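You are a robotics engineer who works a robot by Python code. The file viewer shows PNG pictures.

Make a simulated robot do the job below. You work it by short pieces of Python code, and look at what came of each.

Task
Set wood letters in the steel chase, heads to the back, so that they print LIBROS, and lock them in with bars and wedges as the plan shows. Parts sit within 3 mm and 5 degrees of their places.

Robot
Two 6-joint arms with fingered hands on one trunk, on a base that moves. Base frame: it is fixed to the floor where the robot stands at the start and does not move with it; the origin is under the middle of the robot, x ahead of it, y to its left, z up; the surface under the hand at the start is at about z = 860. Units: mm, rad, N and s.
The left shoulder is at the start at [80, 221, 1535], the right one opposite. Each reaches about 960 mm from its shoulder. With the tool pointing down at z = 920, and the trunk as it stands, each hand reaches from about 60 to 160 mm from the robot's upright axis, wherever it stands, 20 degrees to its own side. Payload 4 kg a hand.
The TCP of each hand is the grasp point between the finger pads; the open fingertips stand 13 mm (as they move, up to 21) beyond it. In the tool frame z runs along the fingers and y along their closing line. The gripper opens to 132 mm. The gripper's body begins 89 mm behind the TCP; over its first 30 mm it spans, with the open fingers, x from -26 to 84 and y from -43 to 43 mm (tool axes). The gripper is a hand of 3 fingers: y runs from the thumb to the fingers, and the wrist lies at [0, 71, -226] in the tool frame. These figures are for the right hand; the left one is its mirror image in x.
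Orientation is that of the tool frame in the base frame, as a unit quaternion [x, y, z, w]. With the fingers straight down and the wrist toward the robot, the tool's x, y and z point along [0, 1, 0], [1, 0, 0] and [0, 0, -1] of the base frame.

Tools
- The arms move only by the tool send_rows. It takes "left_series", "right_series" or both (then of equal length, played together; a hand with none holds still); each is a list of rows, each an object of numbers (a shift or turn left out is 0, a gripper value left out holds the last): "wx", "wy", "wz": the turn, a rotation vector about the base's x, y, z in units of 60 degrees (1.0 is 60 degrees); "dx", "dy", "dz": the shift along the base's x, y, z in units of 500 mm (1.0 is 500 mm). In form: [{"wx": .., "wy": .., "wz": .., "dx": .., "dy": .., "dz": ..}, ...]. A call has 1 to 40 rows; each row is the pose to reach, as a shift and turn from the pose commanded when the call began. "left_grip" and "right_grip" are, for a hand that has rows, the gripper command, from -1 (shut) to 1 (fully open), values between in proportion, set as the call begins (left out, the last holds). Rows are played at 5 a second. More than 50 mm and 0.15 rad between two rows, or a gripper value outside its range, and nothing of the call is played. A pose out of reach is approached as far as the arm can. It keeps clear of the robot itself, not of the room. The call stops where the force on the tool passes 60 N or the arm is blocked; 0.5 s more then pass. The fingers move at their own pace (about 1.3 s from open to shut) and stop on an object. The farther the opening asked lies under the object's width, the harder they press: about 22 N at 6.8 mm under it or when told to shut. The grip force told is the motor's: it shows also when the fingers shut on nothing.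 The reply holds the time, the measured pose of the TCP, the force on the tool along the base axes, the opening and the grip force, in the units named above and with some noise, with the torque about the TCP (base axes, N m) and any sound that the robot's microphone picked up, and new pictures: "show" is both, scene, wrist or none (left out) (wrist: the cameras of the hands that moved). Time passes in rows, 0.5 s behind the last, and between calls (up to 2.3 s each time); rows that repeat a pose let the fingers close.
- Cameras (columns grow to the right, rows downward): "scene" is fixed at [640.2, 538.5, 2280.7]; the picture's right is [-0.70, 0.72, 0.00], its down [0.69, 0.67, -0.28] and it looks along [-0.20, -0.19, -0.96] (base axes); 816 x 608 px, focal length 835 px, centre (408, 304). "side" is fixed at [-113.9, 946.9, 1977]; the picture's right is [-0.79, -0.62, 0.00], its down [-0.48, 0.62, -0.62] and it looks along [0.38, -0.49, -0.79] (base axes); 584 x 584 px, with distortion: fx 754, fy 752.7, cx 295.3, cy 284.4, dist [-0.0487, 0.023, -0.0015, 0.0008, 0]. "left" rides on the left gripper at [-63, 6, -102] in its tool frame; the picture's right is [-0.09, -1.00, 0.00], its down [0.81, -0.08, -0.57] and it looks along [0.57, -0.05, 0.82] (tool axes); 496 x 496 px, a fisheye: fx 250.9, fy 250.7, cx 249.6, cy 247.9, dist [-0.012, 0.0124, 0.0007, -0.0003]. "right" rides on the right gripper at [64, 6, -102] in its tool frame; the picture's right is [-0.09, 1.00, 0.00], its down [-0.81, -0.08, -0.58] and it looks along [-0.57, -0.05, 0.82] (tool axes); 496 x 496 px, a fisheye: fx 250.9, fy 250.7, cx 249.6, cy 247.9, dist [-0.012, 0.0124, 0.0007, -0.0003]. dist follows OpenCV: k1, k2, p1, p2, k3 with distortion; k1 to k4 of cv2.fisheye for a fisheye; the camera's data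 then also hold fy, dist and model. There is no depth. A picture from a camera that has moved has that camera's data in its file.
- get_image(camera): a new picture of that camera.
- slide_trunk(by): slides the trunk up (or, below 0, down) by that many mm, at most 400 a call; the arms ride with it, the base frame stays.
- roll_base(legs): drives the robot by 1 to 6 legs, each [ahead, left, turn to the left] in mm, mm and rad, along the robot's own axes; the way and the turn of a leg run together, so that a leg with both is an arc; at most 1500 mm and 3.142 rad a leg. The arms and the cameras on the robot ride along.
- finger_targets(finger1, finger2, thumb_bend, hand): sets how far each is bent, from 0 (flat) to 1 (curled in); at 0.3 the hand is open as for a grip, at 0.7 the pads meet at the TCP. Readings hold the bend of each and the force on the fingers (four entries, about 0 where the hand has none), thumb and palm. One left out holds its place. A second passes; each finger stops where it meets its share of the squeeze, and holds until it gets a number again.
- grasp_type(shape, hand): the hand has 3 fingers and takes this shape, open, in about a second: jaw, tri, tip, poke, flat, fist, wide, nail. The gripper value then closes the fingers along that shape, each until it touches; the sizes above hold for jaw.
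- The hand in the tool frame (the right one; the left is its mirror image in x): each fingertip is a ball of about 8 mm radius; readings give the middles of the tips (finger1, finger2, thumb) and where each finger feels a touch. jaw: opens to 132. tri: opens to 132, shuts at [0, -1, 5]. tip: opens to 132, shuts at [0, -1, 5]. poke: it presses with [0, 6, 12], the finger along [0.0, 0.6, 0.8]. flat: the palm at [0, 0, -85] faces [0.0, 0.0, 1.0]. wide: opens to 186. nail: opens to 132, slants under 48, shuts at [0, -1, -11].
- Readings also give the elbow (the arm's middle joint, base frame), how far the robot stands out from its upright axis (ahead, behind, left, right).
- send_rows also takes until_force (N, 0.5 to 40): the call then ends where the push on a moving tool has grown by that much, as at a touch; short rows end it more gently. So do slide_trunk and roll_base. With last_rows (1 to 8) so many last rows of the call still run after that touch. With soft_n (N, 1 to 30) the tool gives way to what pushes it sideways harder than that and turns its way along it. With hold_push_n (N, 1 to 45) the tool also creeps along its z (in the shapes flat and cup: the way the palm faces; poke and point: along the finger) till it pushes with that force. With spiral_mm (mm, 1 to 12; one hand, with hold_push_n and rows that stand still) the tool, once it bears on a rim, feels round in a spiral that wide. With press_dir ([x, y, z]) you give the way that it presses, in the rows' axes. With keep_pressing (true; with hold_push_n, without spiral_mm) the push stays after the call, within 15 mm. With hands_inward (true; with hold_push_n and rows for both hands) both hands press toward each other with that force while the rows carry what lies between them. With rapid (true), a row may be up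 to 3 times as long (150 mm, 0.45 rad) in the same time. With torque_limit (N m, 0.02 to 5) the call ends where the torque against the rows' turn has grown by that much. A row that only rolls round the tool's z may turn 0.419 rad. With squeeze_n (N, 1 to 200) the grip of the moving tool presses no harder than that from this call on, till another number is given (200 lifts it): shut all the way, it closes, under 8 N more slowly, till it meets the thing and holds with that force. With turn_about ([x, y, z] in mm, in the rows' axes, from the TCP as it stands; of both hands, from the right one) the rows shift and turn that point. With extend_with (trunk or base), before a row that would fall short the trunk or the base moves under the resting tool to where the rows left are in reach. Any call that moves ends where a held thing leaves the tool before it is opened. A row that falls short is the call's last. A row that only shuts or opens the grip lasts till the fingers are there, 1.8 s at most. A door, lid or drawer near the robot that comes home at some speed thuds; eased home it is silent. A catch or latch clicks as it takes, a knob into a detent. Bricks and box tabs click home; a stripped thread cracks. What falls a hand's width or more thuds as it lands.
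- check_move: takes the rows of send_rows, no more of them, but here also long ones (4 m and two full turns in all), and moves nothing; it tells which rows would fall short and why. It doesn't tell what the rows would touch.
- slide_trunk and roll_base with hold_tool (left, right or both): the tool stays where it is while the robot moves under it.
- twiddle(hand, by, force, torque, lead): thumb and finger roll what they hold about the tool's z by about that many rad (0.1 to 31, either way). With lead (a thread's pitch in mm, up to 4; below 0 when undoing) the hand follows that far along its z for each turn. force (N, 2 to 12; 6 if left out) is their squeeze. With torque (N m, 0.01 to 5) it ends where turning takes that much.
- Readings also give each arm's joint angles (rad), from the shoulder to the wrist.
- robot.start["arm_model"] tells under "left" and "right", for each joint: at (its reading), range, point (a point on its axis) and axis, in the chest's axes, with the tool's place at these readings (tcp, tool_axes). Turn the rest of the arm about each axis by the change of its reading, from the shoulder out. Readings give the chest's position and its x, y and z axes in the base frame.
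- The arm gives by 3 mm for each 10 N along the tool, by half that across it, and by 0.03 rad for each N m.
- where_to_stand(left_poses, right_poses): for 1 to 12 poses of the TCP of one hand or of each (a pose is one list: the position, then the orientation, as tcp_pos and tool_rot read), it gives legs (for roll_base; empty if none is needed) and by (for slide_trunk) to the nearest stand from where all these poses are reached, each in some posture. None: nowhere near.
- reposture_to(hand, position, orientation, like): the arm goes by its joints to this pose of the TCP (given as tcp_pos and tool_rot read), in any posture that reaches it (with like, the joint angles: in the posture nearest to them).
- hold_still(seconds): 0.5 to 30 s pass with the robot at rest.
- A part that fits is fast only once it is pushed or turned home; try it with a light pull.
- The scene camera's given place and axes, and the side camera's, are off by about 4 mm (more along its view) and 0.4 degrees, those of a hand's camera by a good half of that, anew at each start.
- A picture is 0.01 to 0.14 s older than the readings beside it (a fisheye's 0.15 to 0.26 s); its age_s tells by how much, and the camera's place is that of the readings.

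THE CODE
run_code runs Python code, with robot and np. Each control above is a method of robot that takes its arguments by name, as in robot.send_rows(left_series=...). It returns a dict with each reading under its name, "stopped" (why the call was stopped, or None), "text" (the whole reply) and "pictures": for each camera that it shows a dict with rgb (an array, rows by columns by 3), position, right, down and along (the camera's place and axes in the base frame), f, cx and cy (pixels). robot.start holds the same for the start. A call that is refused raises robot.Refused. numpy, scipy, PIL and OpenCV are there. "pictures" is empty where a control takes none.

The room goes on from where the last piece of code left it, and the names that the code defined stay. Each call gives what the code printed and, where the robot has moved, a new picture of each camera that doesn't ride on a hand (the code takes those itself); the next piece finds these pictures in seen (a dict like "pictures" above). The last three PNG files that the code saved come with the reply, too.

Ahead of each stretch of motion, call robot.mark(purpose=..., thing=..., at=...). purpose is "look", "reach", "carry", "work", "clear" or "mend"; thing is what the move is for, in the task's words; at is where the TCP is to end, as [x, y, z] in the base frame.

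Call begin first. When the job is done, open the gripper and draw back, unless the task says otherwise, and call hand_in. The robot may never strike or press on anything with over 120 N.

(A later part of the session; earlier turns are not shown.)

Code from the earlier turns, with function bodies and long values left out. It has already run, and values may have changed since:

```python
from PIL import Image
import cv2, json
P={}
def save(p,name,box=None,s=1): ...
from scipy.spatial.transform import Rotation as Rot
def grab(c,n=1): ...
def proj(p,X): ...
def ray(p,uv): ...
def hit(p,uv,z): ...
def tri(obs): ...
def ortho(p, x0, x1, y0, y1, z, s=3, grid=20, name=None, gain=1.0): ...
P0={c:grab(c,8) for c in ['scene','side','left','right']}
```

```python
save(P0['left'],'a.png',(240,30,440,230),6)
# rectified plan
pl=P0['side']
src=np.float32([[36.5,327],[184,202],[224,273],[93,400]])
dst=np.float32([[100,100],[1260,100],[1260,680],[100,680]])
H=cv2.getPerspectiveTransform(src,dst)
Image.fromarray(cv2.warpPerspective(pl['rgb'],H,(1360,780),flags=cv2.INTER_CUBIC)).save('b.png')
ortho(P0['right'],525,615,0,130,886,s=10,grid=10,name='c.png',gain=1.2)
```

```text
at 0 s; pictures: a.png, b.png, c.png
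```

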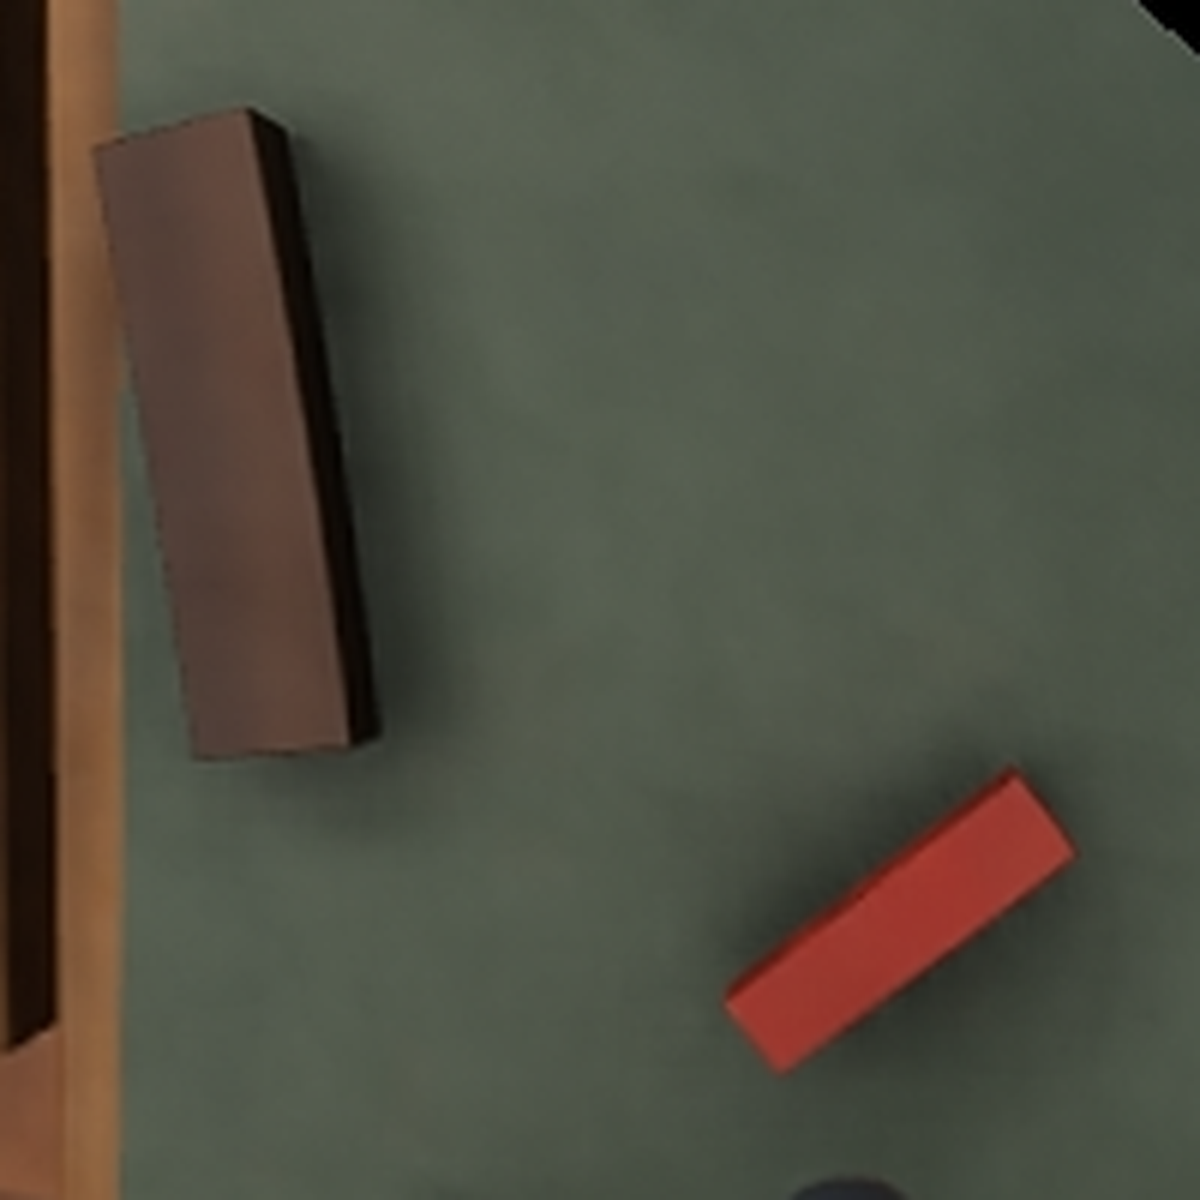

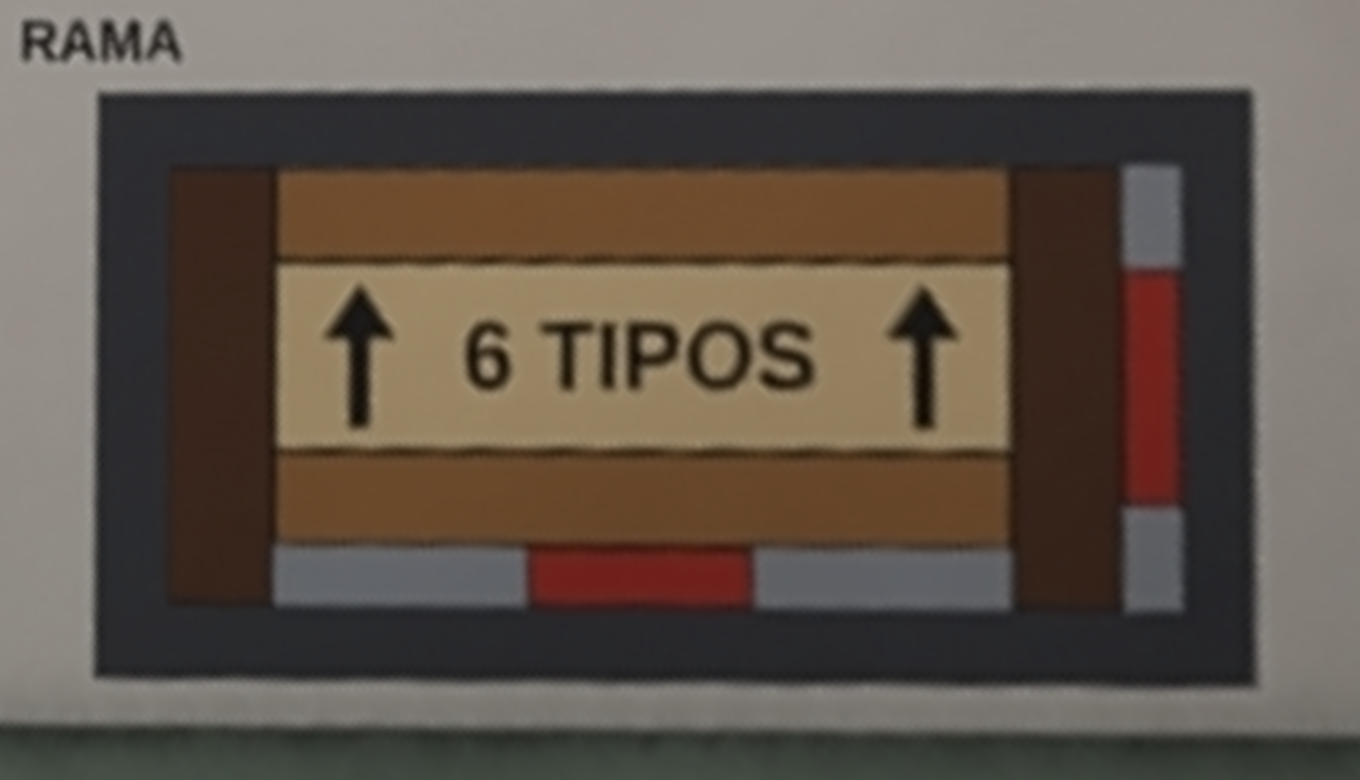

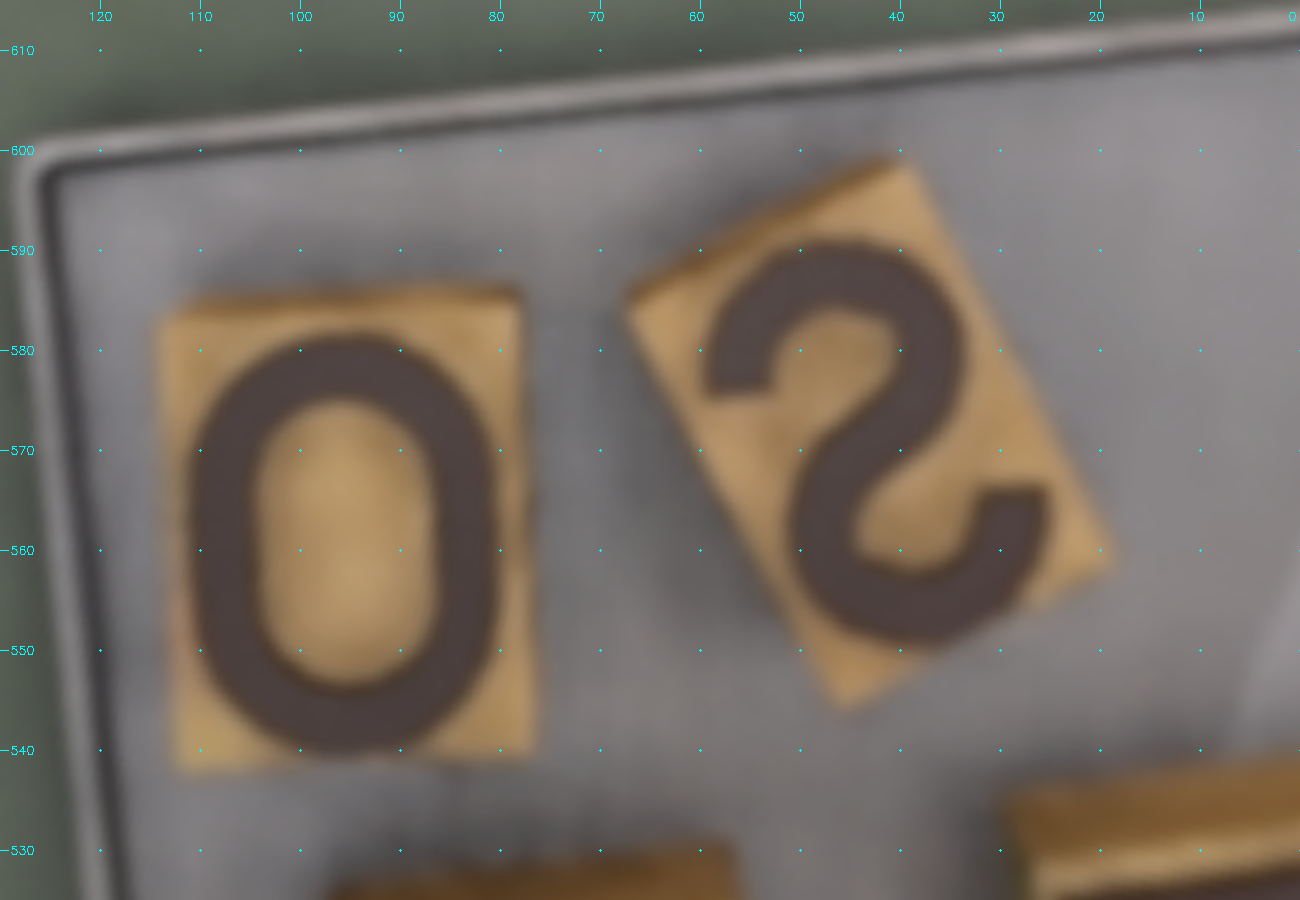

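```python
sc,sd,lf,rt=[P0[c] for c in ['scene','side','left','right']]
S_=lambda u,v:(250+u/3.5-0.5,250+v/3.5-0.5)   # scene crop c
S2=lambda u,v:(150+u/5-0.5,160+v/5-0.5)
D_=lambda u,v:(190+u/5-0.5,140+v/5-0.5)
for n,a,b in [('bolt BL',S_(752,573),D_(200,1023)),('bolt FL',S_(879,401),D_(458,1158)),('bolt BR',S_(307,245),D_(599,518)),
  ('stone BL',S_(748,684),D_(58,1062)),('stone FL',S_(972,379),D_(524,1311)),('stone BR',S_(214,286),D_(548,461)),
  ('tray FR',S2(745,123),D_(1228,368)),('R corner',S2(563,330),D_(995,253)),('R c2',S2(690,420),D_(922,342)),('wedge',S2(632,62),D_(1256,268)),('wedge2',S2(549,188),D_(1121,236)),
  ('stop f1',S_(715,291),D_(599,960)),('stop f2',S_(612,216),D_(690,833)),('stop r1',S_(352,228),D_(631,565)),('stop r2',S_(431,130),D_(778,631))]:
    X,e=tri([(sc,a),(sd,b)]);print(n,X.round(1),e)

AM=robot.start['arm_model']
def fk(h,q):
    m=AM[h];R=np.eye(3);t=np.zeros(3);pts=[]
    for i in range(7):
        ax=np.array(m['axis'][i]);pt=np.array(m['point'][i])
        pts.append(R@pt+t)
        if np.linalg.norm(ax)<.5: continue
        Ri=Rot.from_rotvec(ax/np.linalg.norm(ax)*(q[i]-m['at'][i])).as_matrix()
        t=R@(pt-Ri@pt)+t;R=R@Ri
    return R@np.array(m['tcp'])+t,R@np.array(m['tool_axes']).T,pts
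from scipy.optimize import least_squares
IDX=[0,1,3,4,5,6]
def ik(h,pos,Rm,chest,q0):
    rg=np.array(AM[h]['range'])[IDX]
    def f(x):
        q=np.zeros(7);q[IDX]=x;p,R,_=fk(h,q)
        return np.r_[p+chest-pos,300*Rot.from_matrix(R@Rm.T).as_rotvec()]
    x0=np.clip(np.array(q0)[IDX],rg[:,0]+1e-3,rg[:,1]-1e-3)
    s=least_squares(f,x0,bounds=(rg[:,0],rg[:,1]))
    q=np.zeros(7);q[IDX]=s.x
    return q,np.linalg.norm(s.fun)
R0=np.array([[0,1,0],[1,0,0],[0,0,-1.]]).T
def Rd(yaw): return Rot.from_euler('z',yaw,degrees=True).as_matrix()@R0
np.set_printoptions(precision=2,suppress=True,linewidth=160)
for cz in [1535,1485,1435,1385]:
  print('chest',cz)
  for pos in [(390,400,885),(390,220,885),(560,60,885),(340,30,885),(780,170,875),(305,600,875)]:
    out=[]
    for yaw in [-180,-135,-90,-45,0,45,90,135]:
        best=None
        for q0 in ([0,.6,0,1,0,-1.8,0],[0,.6,0,1,0.8,-1.2,1.5],[0,.6,0,1,-0.8,-1.2,-1.5]):
            q,e=ik('left',np.array(pos),Rd(yaw),np.array([6,1,cz]),q0)
            if best is None or e<best[1]: best=(q,e)
        out.append('%d:%s'%(yaw,'%.2f'%best[0][5] if best[1]<1 else 'X'))
    print(pos,' '.join(out))
```

```text
bolt BL [420.3 453.8 897.7] [array([-0.8, -3.1]), array([-2.8,  1.1])]
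bolt FL [316.7 441.2 897.2] [array([-0.7, -2.8]), array([-2.7,  1.1])]
bolt BR [453.4 186.  896.1] [array([-0.7, -3.5]), array([-3. ,  1.3])]
stone BL [457.6 487.6 879. ] [array([-0.8, -3. ]), array([-2.7,  1. ])]
stone FL [271.3 464.5 875.6] [array([-0.8, -3.2]), array([-3.1,  1.2])]
stone BR [497.2 162.5 877.8] [array([-0.8, -4.1]), array([-3.3,  1.4])]
tray FR [317.4 -57.4 865. ] [array([-0.5, -3.4]), array([-2.8,  1.3])]
R corner [421.9 -40.5 879.4] [array([-0.6, -3.8]), array([-3. ,  1.4])]
R c2 [415.3  19.5 881.3] [array([-0.5, -2.8]), array([-2.2,  1.1])]
wedge [332.4 -98.9 879.8] [array([-0.5, -3.7]), array([-3. ,  1.5])]
wedge2 [387.6 -85.3 875.8] [array([-0.5, -3.3]), array([-2.6,  1.3])]
stop f1 [330.5 345.8 892.3] [array([-0.7, -3.1]), array([-2.8,  1.2])]
stop f2 [338.1 283.  893.5] [array([-0.7, -3.3]), array([-3. ,  1.2])]
stop r1 [431.3 194.8 892.5] [array([-0.7, -3.5]), array([-3. ,  1.3])]
stop r2 [368.3 187.2 892.9] [array([-0.6, -3.5]), array([-3. ,  1.3])]
chest 1535
(390, 400, 885) -180:-1.00 -135:-0.88 -90:-1.33 -45:-1.82 0:X 45:X 90:-1.95 135:-1.51
(390, 220, 885) -180:X -135:-1.16 -90:1.69 -45:X 0:X 45:X 90:-1.69 135:-1.16
(560, 60, 885) -180:-0.86 -135:1.27 -90:-1.68 -45:-1.86 0:-1.87 45:-1.73 90:-1.35 135:-0.92
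(340, 30, 885) -180:-1.06 -135:-1.59 -90:X -45:X 0:X 45:-1.77 90:-1.26 135:-0.83
(780, 170, 875) -180:X -135:X -90:X -45:X 0:X 45:X 90:X 135:X
(305, 600, 875) -180:-1.27 -135:-0.85 -90:0.96 -45:-1.44 0:-1.85 45:X 90:2.01 135:-1.72
chest 1485
(390, 400, 885) -180:-1.13 -135:-1.02 -90:-1.45 -45:-1.94 0:X 45:X 90:X 135:-1.62
(390, 220, 885) -180:X -135:-1.28 -90:-1.80 -45:X 0:X 45:X 90:-1.80 135:1.28
(560, 60, 885) -180:-1.01 -135:-1.40 -90:-1.82 -45:X 0:X 45:-1.89 90:-1.48 135:-1.05
(340, 30, 885) -180:-1.18 -135:-1.70 -90:X -45:X 0:X 45:-1.89 90:1.38 135:-0.97
(780, 170, 875) -180:X -135:X -90:X -45:X 0:X 45:X 90:X 135:X
(305, 600, 875) -180:-1.38 -135:-0.99 -90:-1.10 -45:-1.56 0:-1.98 45:X 90:X 135:-1.85
chest 1435
(390, 400, 885) -180:-1.26 -135:-1.16 -90:-1.56 -45:X 0:X 45:X 90:X 135:1.73
(390, 220, 885) -180:X -135:-1.40 -90:-1.92 -45:X 0:X 45:X 90:1.91 135:-1.40
(560, 60, 885) -180:-1.15 -135:-1.51 -90:-1.95 -45:X 0:X 45:X 90:-1.59 135:-1.19
(340, 30, 885) -180:-1.31 -135:-1.82 -90:X -45:X 0:X 45:-2.00 90:-1.50 135:-1.12
(780, 170, 875) -180:X -135:X -90:X -45:X 0:X 45:X 90:X 135:X
(305, 600, 875) -180:-1.50 -135:-1.13 -90:-1.23 -45:-1.67 0:X 45:X 90:X 135:-1.96
chest 1385
(390, 400, 885) -180:-1.40 -135:-1.31 -90:1.68 -45:X 0:X 45:X 90:X 135:-1.84
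(390, 220, 885) -180:X -135:-1.53 -90:X -45:X 0:X 45:X 90:X 135:-1.53
(560, 60, 885) -180:-1.28 -135:1.62 -90:X -45:X 0:X 45:X 90:-1.70 135:-1.32
(340, 30, 885) -180:-1.45 -135:-1.93 -90:X -45:X 0:X 45:X 90:-1.62 135:-1.27
(780, 170, 875) -180:X -135:-1.03 -90:X -45:X 0:X 45:X 90:X 135:-1.00
(305, 600, 875) -180:-1.61 -135:-1.28 -90:-1.36 -45:-1.78 0:X 45:X 90:X 135:X
at 0 s; pictures: none, as the robot has not moved
```

```python
from scipy.ndimage import map_coordinates, gaussian_filter
def corr(p,d):
    # camera with correction d=(tx,ty,tz mm in camera axes, rx,ry,rz deg in camera axes)
    q=dict(p);B=np.stack([p['right'],p['down'],p['along']],1)
    U,_,Vt=np.linalg.svd(B);B=U@Vt
    q['position']=p['position']+B@np.asarray(d[:3])
    B2=B@Rot.from_rotvec(np.radians(d[3:6])).as_matrix()
    q['right'],q['down'],q['along']=B2.T
    return q
def boxpts(x,y,a,L,W,z0,z1,Wb=None):
    # L along direction a (deg), W across
    c,s=np.cos(np.radians(a)),np.sin(np.radians(a));e1=np.array([c,s,0]);e2=np.array([-s,c,0])
    Wb=W if Wb is None else Wb
    sg=[(1,1),(-1,1),(-1,-1),(1,-1)]
    top=[np.array([x,y,z1])+e1*i*L/2+e2*j*W/2 for i,j in sg]
    bot=[np.array([x,y,z0])+e1*i*L/2+e2*j*Wb/2 for i,j in sg]
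    return np.array(top+bot)
def visedges(V,cam,bottom=True):
    E=[(0,1),(1,2),(2,3),(3,0)];C=V.mean(0);ver=set()
    if bottom:
      for i in range(4):
        j=(i+1)%4;n=np.cross(V[j]-V[i],V[i+4]-V[i]);n/=np.linalg.norm(n)
        if n@(V[i]-C)<0:n=-n
        d=cam['position']-(V[i]+V[j])/2;d/=np.linalg.norm(d)
        if n@d>0.08: E.append((i+4,j+4));ver|={i,j}
    return E+[(i,i+4) for i in ver]
def draw(p,segs,name,box,s=6,gain=1.3,pts=None):
    im=Image.fromarray(p['rgb']).crop(box);im=np.array(im.resize((int(im.width*s),int(im.height*s)),Image.BICUBIC))
    im=np.ascontiguousarray((255*(im/255.)**(1/gain)).astype(np.uint8))
    for A,B in segs:
        t=np.linspace(0,1,12)[:,None];uv=(proj(p,A+(B-A)*t)+0.5-np.array(box[:2]))*s-0.5
        cv2.polylines(im,[np.round(uv*16).astype(np.int32)],False,(0,255,0),1,cv2.LINE_AA,4)
    if pts is not None:
        for uv in pts:
            w=(np.array(uv)+0.5-np.array(box[:2]))*s-0.5;cv2.circle(im,(int(round(w[0])),int(round(w[1]))),2,(255,0,255),-1)
    if name: Image.fromarray(im).save(name)
    return im
# reach map
for cz in [1585,1535,1485,1435]:
  print('chest',cz,' rel yaw: 0 30 60 90 120 150 168')
  for r in [250,300,350,400,450,500,550,600,650,700,750]:
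    out=[]
    for yaw in [0,30,60,90,120,150,168]:
        q,e=ik('left',np.array([80+r,221,890]),Rd(yaw),np.array([6,1,cz]),[0,.6,0,1,-0.5*np.sin(np.radians(yaw)),-1.5,np.radians(yaw)*0.9])
        if e>1: q,e=ik('left',np.array([80+r,221,890]),Rd(yaw),np.array([6,1,cz]),[0,.6,0,1,0.5*np.sin(np.radians(yaw)),-1.5,-np.radians(yaw)*0.9])
        out.append('%5.2f/%4.2f'%(q[5],q[3]) if e<1 else '     X    ')
    print(r,' '.join(out))
print(q)
ps=[robot.get_image(camera='left')['pictures']['left'] for _ in range(6)]
print([p['position'] for p in ps],[p['along'].round(4).tolist() for p in ps])
```

```text
chest 1585  rel yaw: 0 30 60 90 120 150 168
250      X          X     -1.87/1.61 -1.60/1.68 -1.26/1.74 -0.86/1.79 -0.67/1.81
300      X          X     -1.86/1.48 -1.59/1.57 -1.25/1.65 -0.87/1.71 -0.71/1.73
350      X     -2.01/1.25 -1.84/1.33 -1.57/1.44 -1.23/1.54 -0.88/1.61 -0.73/1.63
400 -2.01/1.00 -1.96/1.05 -1.79/1.15 -1.54/1.28 -1.21/1.40 -0.88/1.48 -0.74/1.51
450 -1.89/0.68 -1.85/0.75 -1.72/0.91 -1.49/1.08 -1.18/1.23 -0.86/1.33 -0.73/1.36
500      X          X     -1.57/0.48 -1.41/0.80 -1.13/1.02 -0.82/1.15 -0.69/1.18
550      X          X          X          X     -1.03/0.70 -0.75/0.90 -0.63/0.95
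600      X          X          X          X          X     -0.60/0.46 -0.49/0.58
650      X          X          X          X          X          X          X    
700      X          X          X          X          X          X          X    
750      X          X          X          X          X          X          X    
chest 1535  rel yaw: 0 30 60 90 120 150 168
250      X          X     -2.00/1.78 -1.72/1.85 -1.36/1.92 -0.97/1.97 -0.80/1.98
300      X          X     -1.99/1.66 -1.70/1.74 -1.36/1.82 -1.00/1.88 -0.84/1.90
350      X          X     -1.97/1.52 -1.69/1.62 -1.35/1.71 -1.01/1.78 -0.87/1.80
400      X          X     -1.93/1.35 -1.66/1.47 -1.33/1.58 -1.01/1.66 -0.88/1.68
450      X          X     -1.88/1.14 -1.62/1.29 -1.30/1.42 -1.00/1.52 -0.88/1.55
500 -1.94/0.59 -1.91/0.68 -1.79/0.87 -1.56/1.06 -1.26/1.23 -0.96/1.35 -0.85/1.38
550      X          X          X     -1.45/0.75 -1.19/0.99 -0.91/1.14 -0.80/1.18
600      X          X          X          X     -1.07/0.62 -0.82/0.86 -0.71/0.92
650      X          X          X          X          X          X     -0.51/0.43
700      X          X          X          X          X          X          X    
750      X          X          X          X          X          X          X    
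chest 1485  rel yaw: 0 30 60 90 120 150 168
250      X          X          X     -1.83/2.00 -1.47/2.07 -1.10/2.12 -0.93/2.14
300      X          X          X     -1.82/1.89 -1.47/1.98 -1.12/2.04 -0.98/2.06
350      X          X          X     -1.80/1.77 -1.46/1.86 -1.14/1.93 -1.01/1.96
400      X          X          X     -1.77/1.62 -1.45/1.73 -1.14/1.81 -1.03/1.84
450      X          X     -2.01/1.32 -1.73/1.45 -1.42/1.58 -1.13/1.67 -1.02/1.70
500      X          X     -1.94/1.09 -1.68/1.25 -1.38/1.40 -1.10/1.51 -1.00/1.54
550 -1.84/0.21 -1.90/0.47 -1.82/0.75 -1.60/1.00 -1.32/1.19 -1.05/1.32 -0.95/1.35
600      X          X          X     -1.46/0.59 -1.23/0.91 -0.98/1.08 -0.88/1.13
650      X          X          X          X     -1.02/0.33 -0.85/0.74 -0.76/0.81
700      X          X          X          X          X          X          X    
750      X          X          X          X          X          X          X    
chest 1435  rel yaw: 0 30 60 90 120 150 168
250      X          X          X     -1.94/2.14 -1.59/2.21 -1.22/2.27 -1.07/2.29
300      X          X          X     -1.93/2.03 -1.59/2.11 -1.26/2.18 -1.13/2.20
350      X          X          X     -1.91/1.90 -1.58/2.00 -1.27/2.07 -1.16/2.09
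400      X          X          X     -1.88/1.76 -1.56/1.87 -1.28/1.95 -1.17/1.97
450      X          X          X     -1.84/1.59 -1.53/1.72 -1.26/1.81 -1.16/1.83
500      X          X          X     -1.79/1.40 -1.49/1.54 -1.23/1.65 -1.14/1.68
550      X          X     -1.97/0.97 -1.72/1.17 -1.44/1.34 -1.18/1.46 -1.09/1.50
600      X          X     -1.78/0.50 -1.62/0.86 -1.36/1.10 -1.11/1.24 -1.03/1.29
650      X          X          X          X     -1.23/0.75 -1.01/0.96 -0.93/1.02
700      X          X          X          X          X     -0.81/0.47 -0.74/0.60
750      X          X          X          X          X          X          X    
[-0.06  1.09  0.    0.03 -0.23 -0.36 -3.  ]
[array([ 685.5,  158.5, 1096.6]), array([ 685.5,  158.5, 1096.6]), array([ 685.5,  158.5, 1096.6]), array([ 685.5,  158.5, 1096.6]), array([ 685.5,  158.5, 1096.6]), array([ 685.5,  158.5, 1096.6])] [[0.3438, 0.5724, -0.7445], [0.3438, 0.5724, -0.7445], [0.3438, 0.5724, -0.7445], [0.3438, 0.5724, -0.7445], [0.3438, 0.5724, -0.7445], [0.3438, 0.5724, -0.7445]]
at 0 s; pictures: none, as the robot has not moved
```

```python
L_=lambda u,v:(240+u/6-0.5,30+v/6-0.5)
for n,uv,z in [('D1 a',L_(94,148),878),('D1 b',L_(247,108),878),('D1 c',L_(347,745),878),('D1 d',L_(192,762),878),('D1 b0',L_(287,133),860),('D1 c0',L_(381,735),860),
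               ('W a',L_(1017,775),882),('W b',L_(1077,853),882),('W c',L_(782,1076),882),('W d',L_(726,1007),882)]:
    print(n,hit(lf,uv,z))
for n,a,b,p in [('D1b',L_(247,108),L_(287,133),lf),('D1c',L_(347,745),L_(381,735),lf)]:
    B=hit(p,b,860);d=ray(p,a);t=((B-p['position'])[:2]@d[:2])/(d[:2]@d[:2]);print(n,p['position']+t*d-B)
ortho(lf,620,830,80,280,878,s=4,grid=20,name='a.png')
save(rt,'b.png',(0,0,300,320),4)
save(lf,'c.png',(396,60,496,460),3)
```

```text
D1 a [803.06 117.54 878.  ]
D1 b [778.86 110.08 878.  ]
D1 c [750.01 206.76 878.  ]
D1 d [774.66 215.33 878.  ]
D1 b0 [779.37 110.1  860.  ]
D1 c0 [749.94 207.67 860.  ]
W a [654.7  181.68 882.  ]
W b [643.36 188.92 882.  ]
W c [674.02 235.15 882.  ]
W d [685.06 227.91 882.  ]
D1b [-0.11 -0.22 17.08]
D1c [ 0.46 -0.62 16.67]
at 0 s; pictures: a.png, b.png, c.png
```

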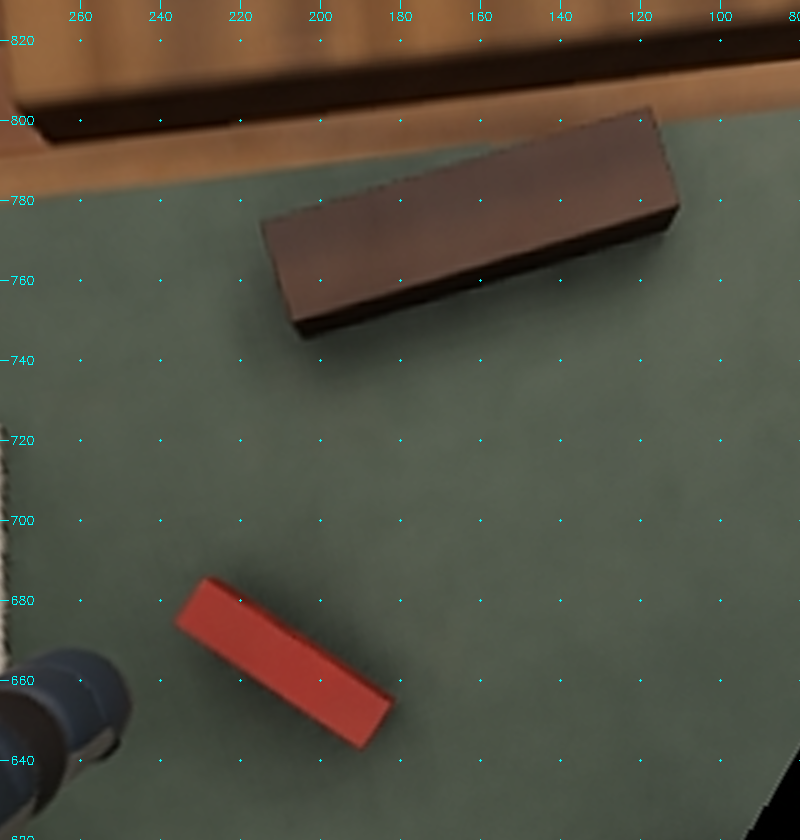

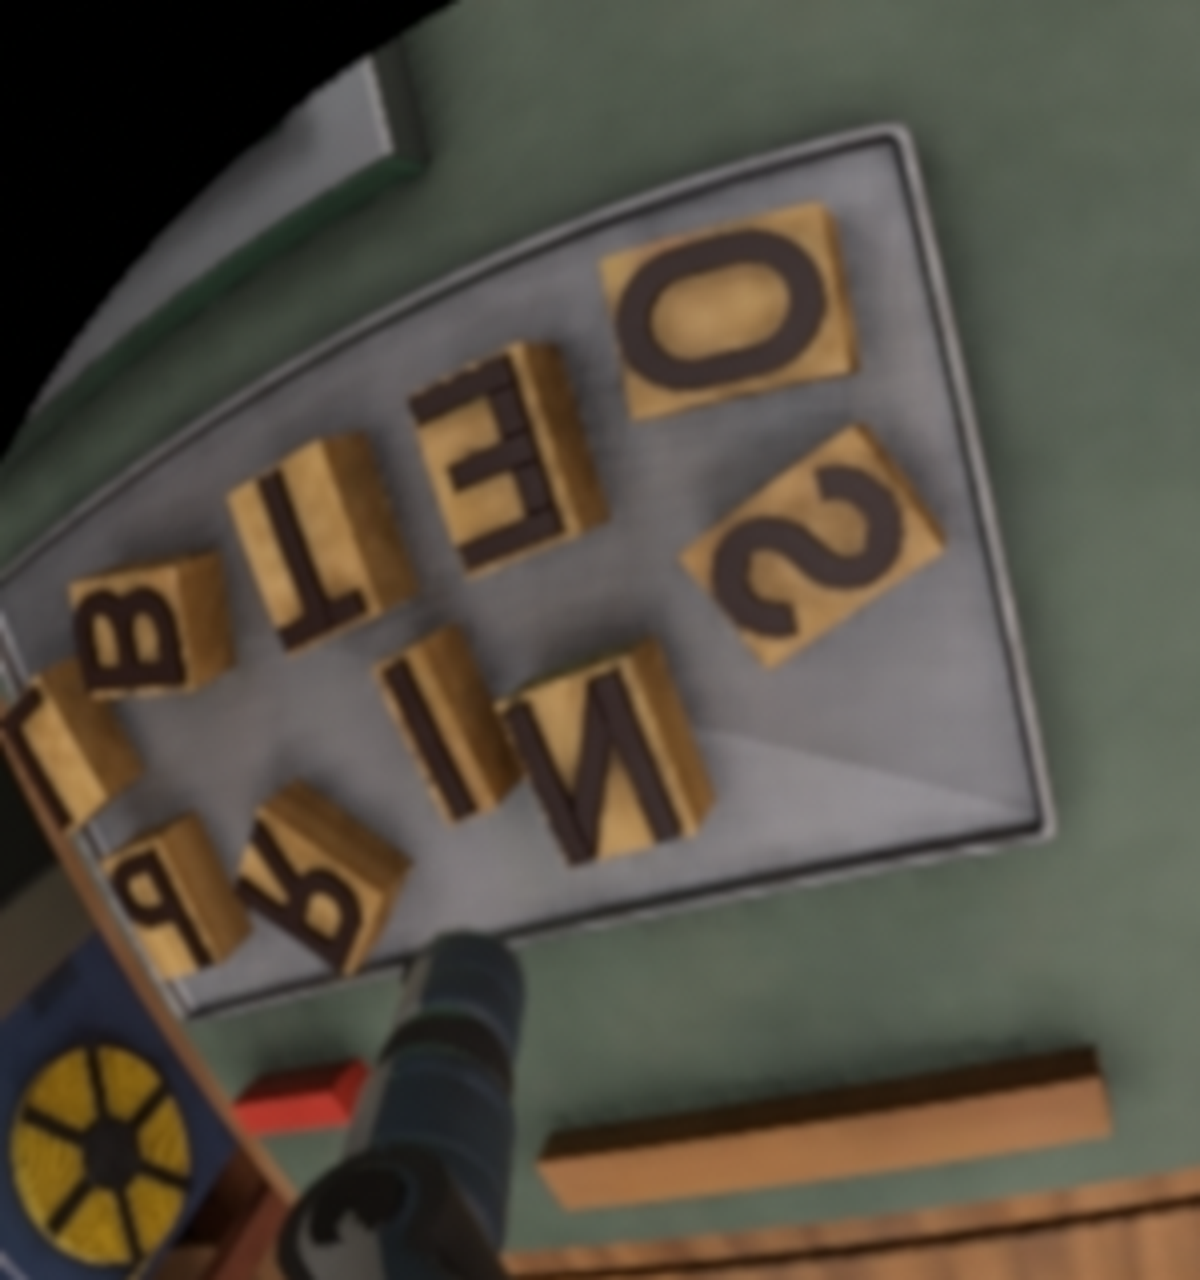

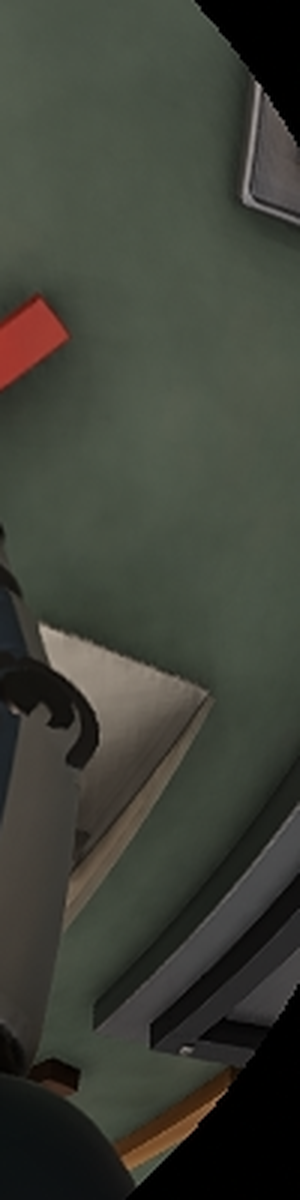

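```python
R_=lambda u,v:(u/4-0.5,v/4-0.5)
R2=lambda u,v:(u/2-0.5,v/2-0.5)
L3=lambda u,v:(396+u/3-0.5,60+v/3-0.5)
OB={'boltBL':{'scene':S_(752,573),'side':D_(200,1023),'left':L3(186,1050)},'boltFL':{'scene':S_(879,401),'side':D_(458,1158)},'boltBR':{'scene':S_(307,245),'side':D_(599,518)},
'stBL':{'scene':S_(748,684),'side':D_(58,1062),'left':L3(93,1030)},'stFL':{'scene':S_(972,379),'side':D_(524,1311)},'stBR':{'scene':S_(214,286),'side':D_(548,461),'right':R_(395,153)},
'trFR':{'scene':S2(745,123),'side':D_(1228,368),'right':R_(186,1020)},'trBL':{'side':D_(588,91),'right':R_(1050,833),'scene':S2(218,712)},
'trBL2':{'side':D_(374,325),'right':R_(903,128),'left':L3(245,204)},
'Rc':{'scene':S2(563,330),'side':D_(995,253),'right':R_(347,975)},
'Sa':{'scene':S2(350,848),'right':R_(940,545),'side':D_(512,175)},'Sb':{'scene':S2(398,727),'right':R_(770,667),'side':D_(615,178)},'Sc':{'scene':S2(481,755),'right':R_(683,556),'side':D_(608,238)},
'Od':{'right':R_(602,258),'side':D_(520,335)},'Oe':{'right':R_(818,204),'side':D_(432,293)},
'w':{'scene':S2(632,62),'side':D_(1256,268)},'W1c':{'left':L_(782,1076),'scene':S_(30,662)},'W1b':{'left':L_(1077,853),'side':D_(203,338)},
'L2':{'scene':S2(315,214),'side':D_(1062,105),'right':R_(570,1210)},
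'sign':{'scene':S_(341,524),'side':D_(256,633),'left':L3(210,693)},
}
cams=['scene','side','left','right'];SIG={'scene':[4,4,6,.4,.4,.4],'side':[4,4,6,.4,.4,.4],'left':[2,2,2.5,.23,.23,.23],'right':[2,2,2.5,.23,.23,.23]}
names=list(OB);X0=np.array([tri([(P0[c],uv) for c,uv in OB[n].items()])[0] for n in names])
def f(x):
    r=[];C={c:corr(P0[c],x[6*i:6*i+6]) for i,c in enumerate(cams)}
    for i,c in enumerate(cams): r+=list(x[6*i:6*i+6]/SIG[c])
    X=x[24:].reshape(-1,3)
    for k,n in enumerate(names):
        for c,uv in OB[n].items(): r+=list((proj(C[c],X[k])-uv)/0.5)
    return np.array(r)
s=least_squares(f,np.r_[np.zeros(24),X0.ravel()],loss='soft_l1')
DC={c:s.x[6*i:6*i+6] for i,c in enumerate(cams)};print(DC)
C0={c:corr(P0[c],DC[c]) for c in cams}
for k,n in enumerate(names):
    X=s.x[24:].reshape(-1,3)[k];print(n,X,{c:(proj(C0[c],X)-uv).round(1) for c,uv in OB[n].items()})
ortho(C0['scene'],240,520,130,720,890,s=2.4,grid=20,name='a.png',gain=1.2)
ortho(C0['side'],240,520,130,720,890,s=2.4,grid=20,name='b.png',gain=1.2)
ortho(C0['side'],290,640,-170,150,885,s=3.5,grid=20,name='c.png',gain=1.2)
```

```text
{'scene': array([ 0.43, -4.94, -2.16,  0.35, -0.11,  0.18]), 'side': array([-0.97, -0.5 ,  1.64, -0.01,  0.13, -0.28]), 'left': array([-0.27,  0.27, -1.7 ,  0.08,  0.13, -0.06]), 'right': array([ 0.36, -1.79,  1.11,  0.12, -0.02,  0.05])}
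boltBL [415.3  447.58 898.77] {'scene': array([ 0.2, -0. ]), 'side': array([ 0.1, -0.2]), 'left': array([-0.2, -0.1])}
boltFL [311.9  435.   898.59] {'scene': array([0. , 0.2]), 'side': array([ 0.2, -0.1])}
boltBR [448.74 179.46 897.72] {'scene': array([0., 0.]), 'side': array([ 0., -0.])}
stBL [452.87 481.49 879.42] {'scene': array([0.2, 0.2]), 'side': array([ 0. , -0.2]), 'left': array([ 0.2, -0.1])}
stFL [266.42 458.28 877.24] {'scene': array([-0.1, -0.3]), 'side': array([-0.2,  0.1])}
stBR [492.72 155.47 878.46] {'scene': array([-0.2, -0.4]), 'side': array([-0.3,  0.2]), 'right': array([-0., -0.])}
trFR [312.6  -62.69 870.51] {'scene': array([0.3, 0.3]), 'side': array([ 0.2, -0.2]), 'right': array([0.1, 0.1])}
trBL [615.14 -31.17 871.44] {'side': array([ 0.1, -0.1]), 'right': array([-0.6, -0. ]), 'scene': array([-5.8,  7.1])}
trBL2 [599.61 132.63 868.41] {'side': array([-0. ,  0.2]), 'right': array([0.3, 0. ]), 'left': array([0.2, 0.1])}
Rc [416.25 -44.04 885.6 ] {'scene': array([1.2, 0.1]), 'side': array([-0.3,  0. ]), 'right': array([0.2, 0.4])}
Sa [598.91  42.07 885.91] {'scene': array([ 0.9, -0.7]), 'right': array([ 0.4, -0.1]), 'side': array([ 0.2, -0.1])}
Sb [561.28  21.91 890.33] {'scene': array([-1.1,  0.1]), 'right': array([-0.2, -0. ]), 'side': array([-0.1,  0.3])}
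Sc [545.77  47.51 884.69] {'scene': array([-0.5, -1. ]), 'right': array([-0. , -0.1]), 'side': array([-0.3,  0.3])}
Od [539.63 113.38 885.73] {'right': array([-0. ,  0.1]), 'side': array([-0.2,  0. ])}
Oe [582.96 115.09 883.87] {'right': array([ 0., -0.]), 'side': array([ 0., -0.])}
w [ 327.76 -104.81  884.64] {'scene': array([0. , 0.1]), 'side': array([ 0.1, -0. ])}
W1c [674.86 225.6  906.91] {'left': array([-0.4, -0.1]), 'scene': array([ 0.6, -6.5])}
W1b [641.9  188.26 879.34] {'left': array([-0.1,  0. ]), 'side': array([ 0.3, -0. ])}
L2 [ 448.28 -148.19  875.62] {'scene': array([-0.1,  0.2]), 'side': array([ 0.4, -0.5]), 'right': array([-0.1, -0.3])}
sign [533.39 284.1  863.99] {'scene': array([-0.3,  0.6]), 'side': array([-0.1,  0.2]), 'left': array([0.6, 0.1])}
at 0 s; pictures: a.png, b.png, c.png
```

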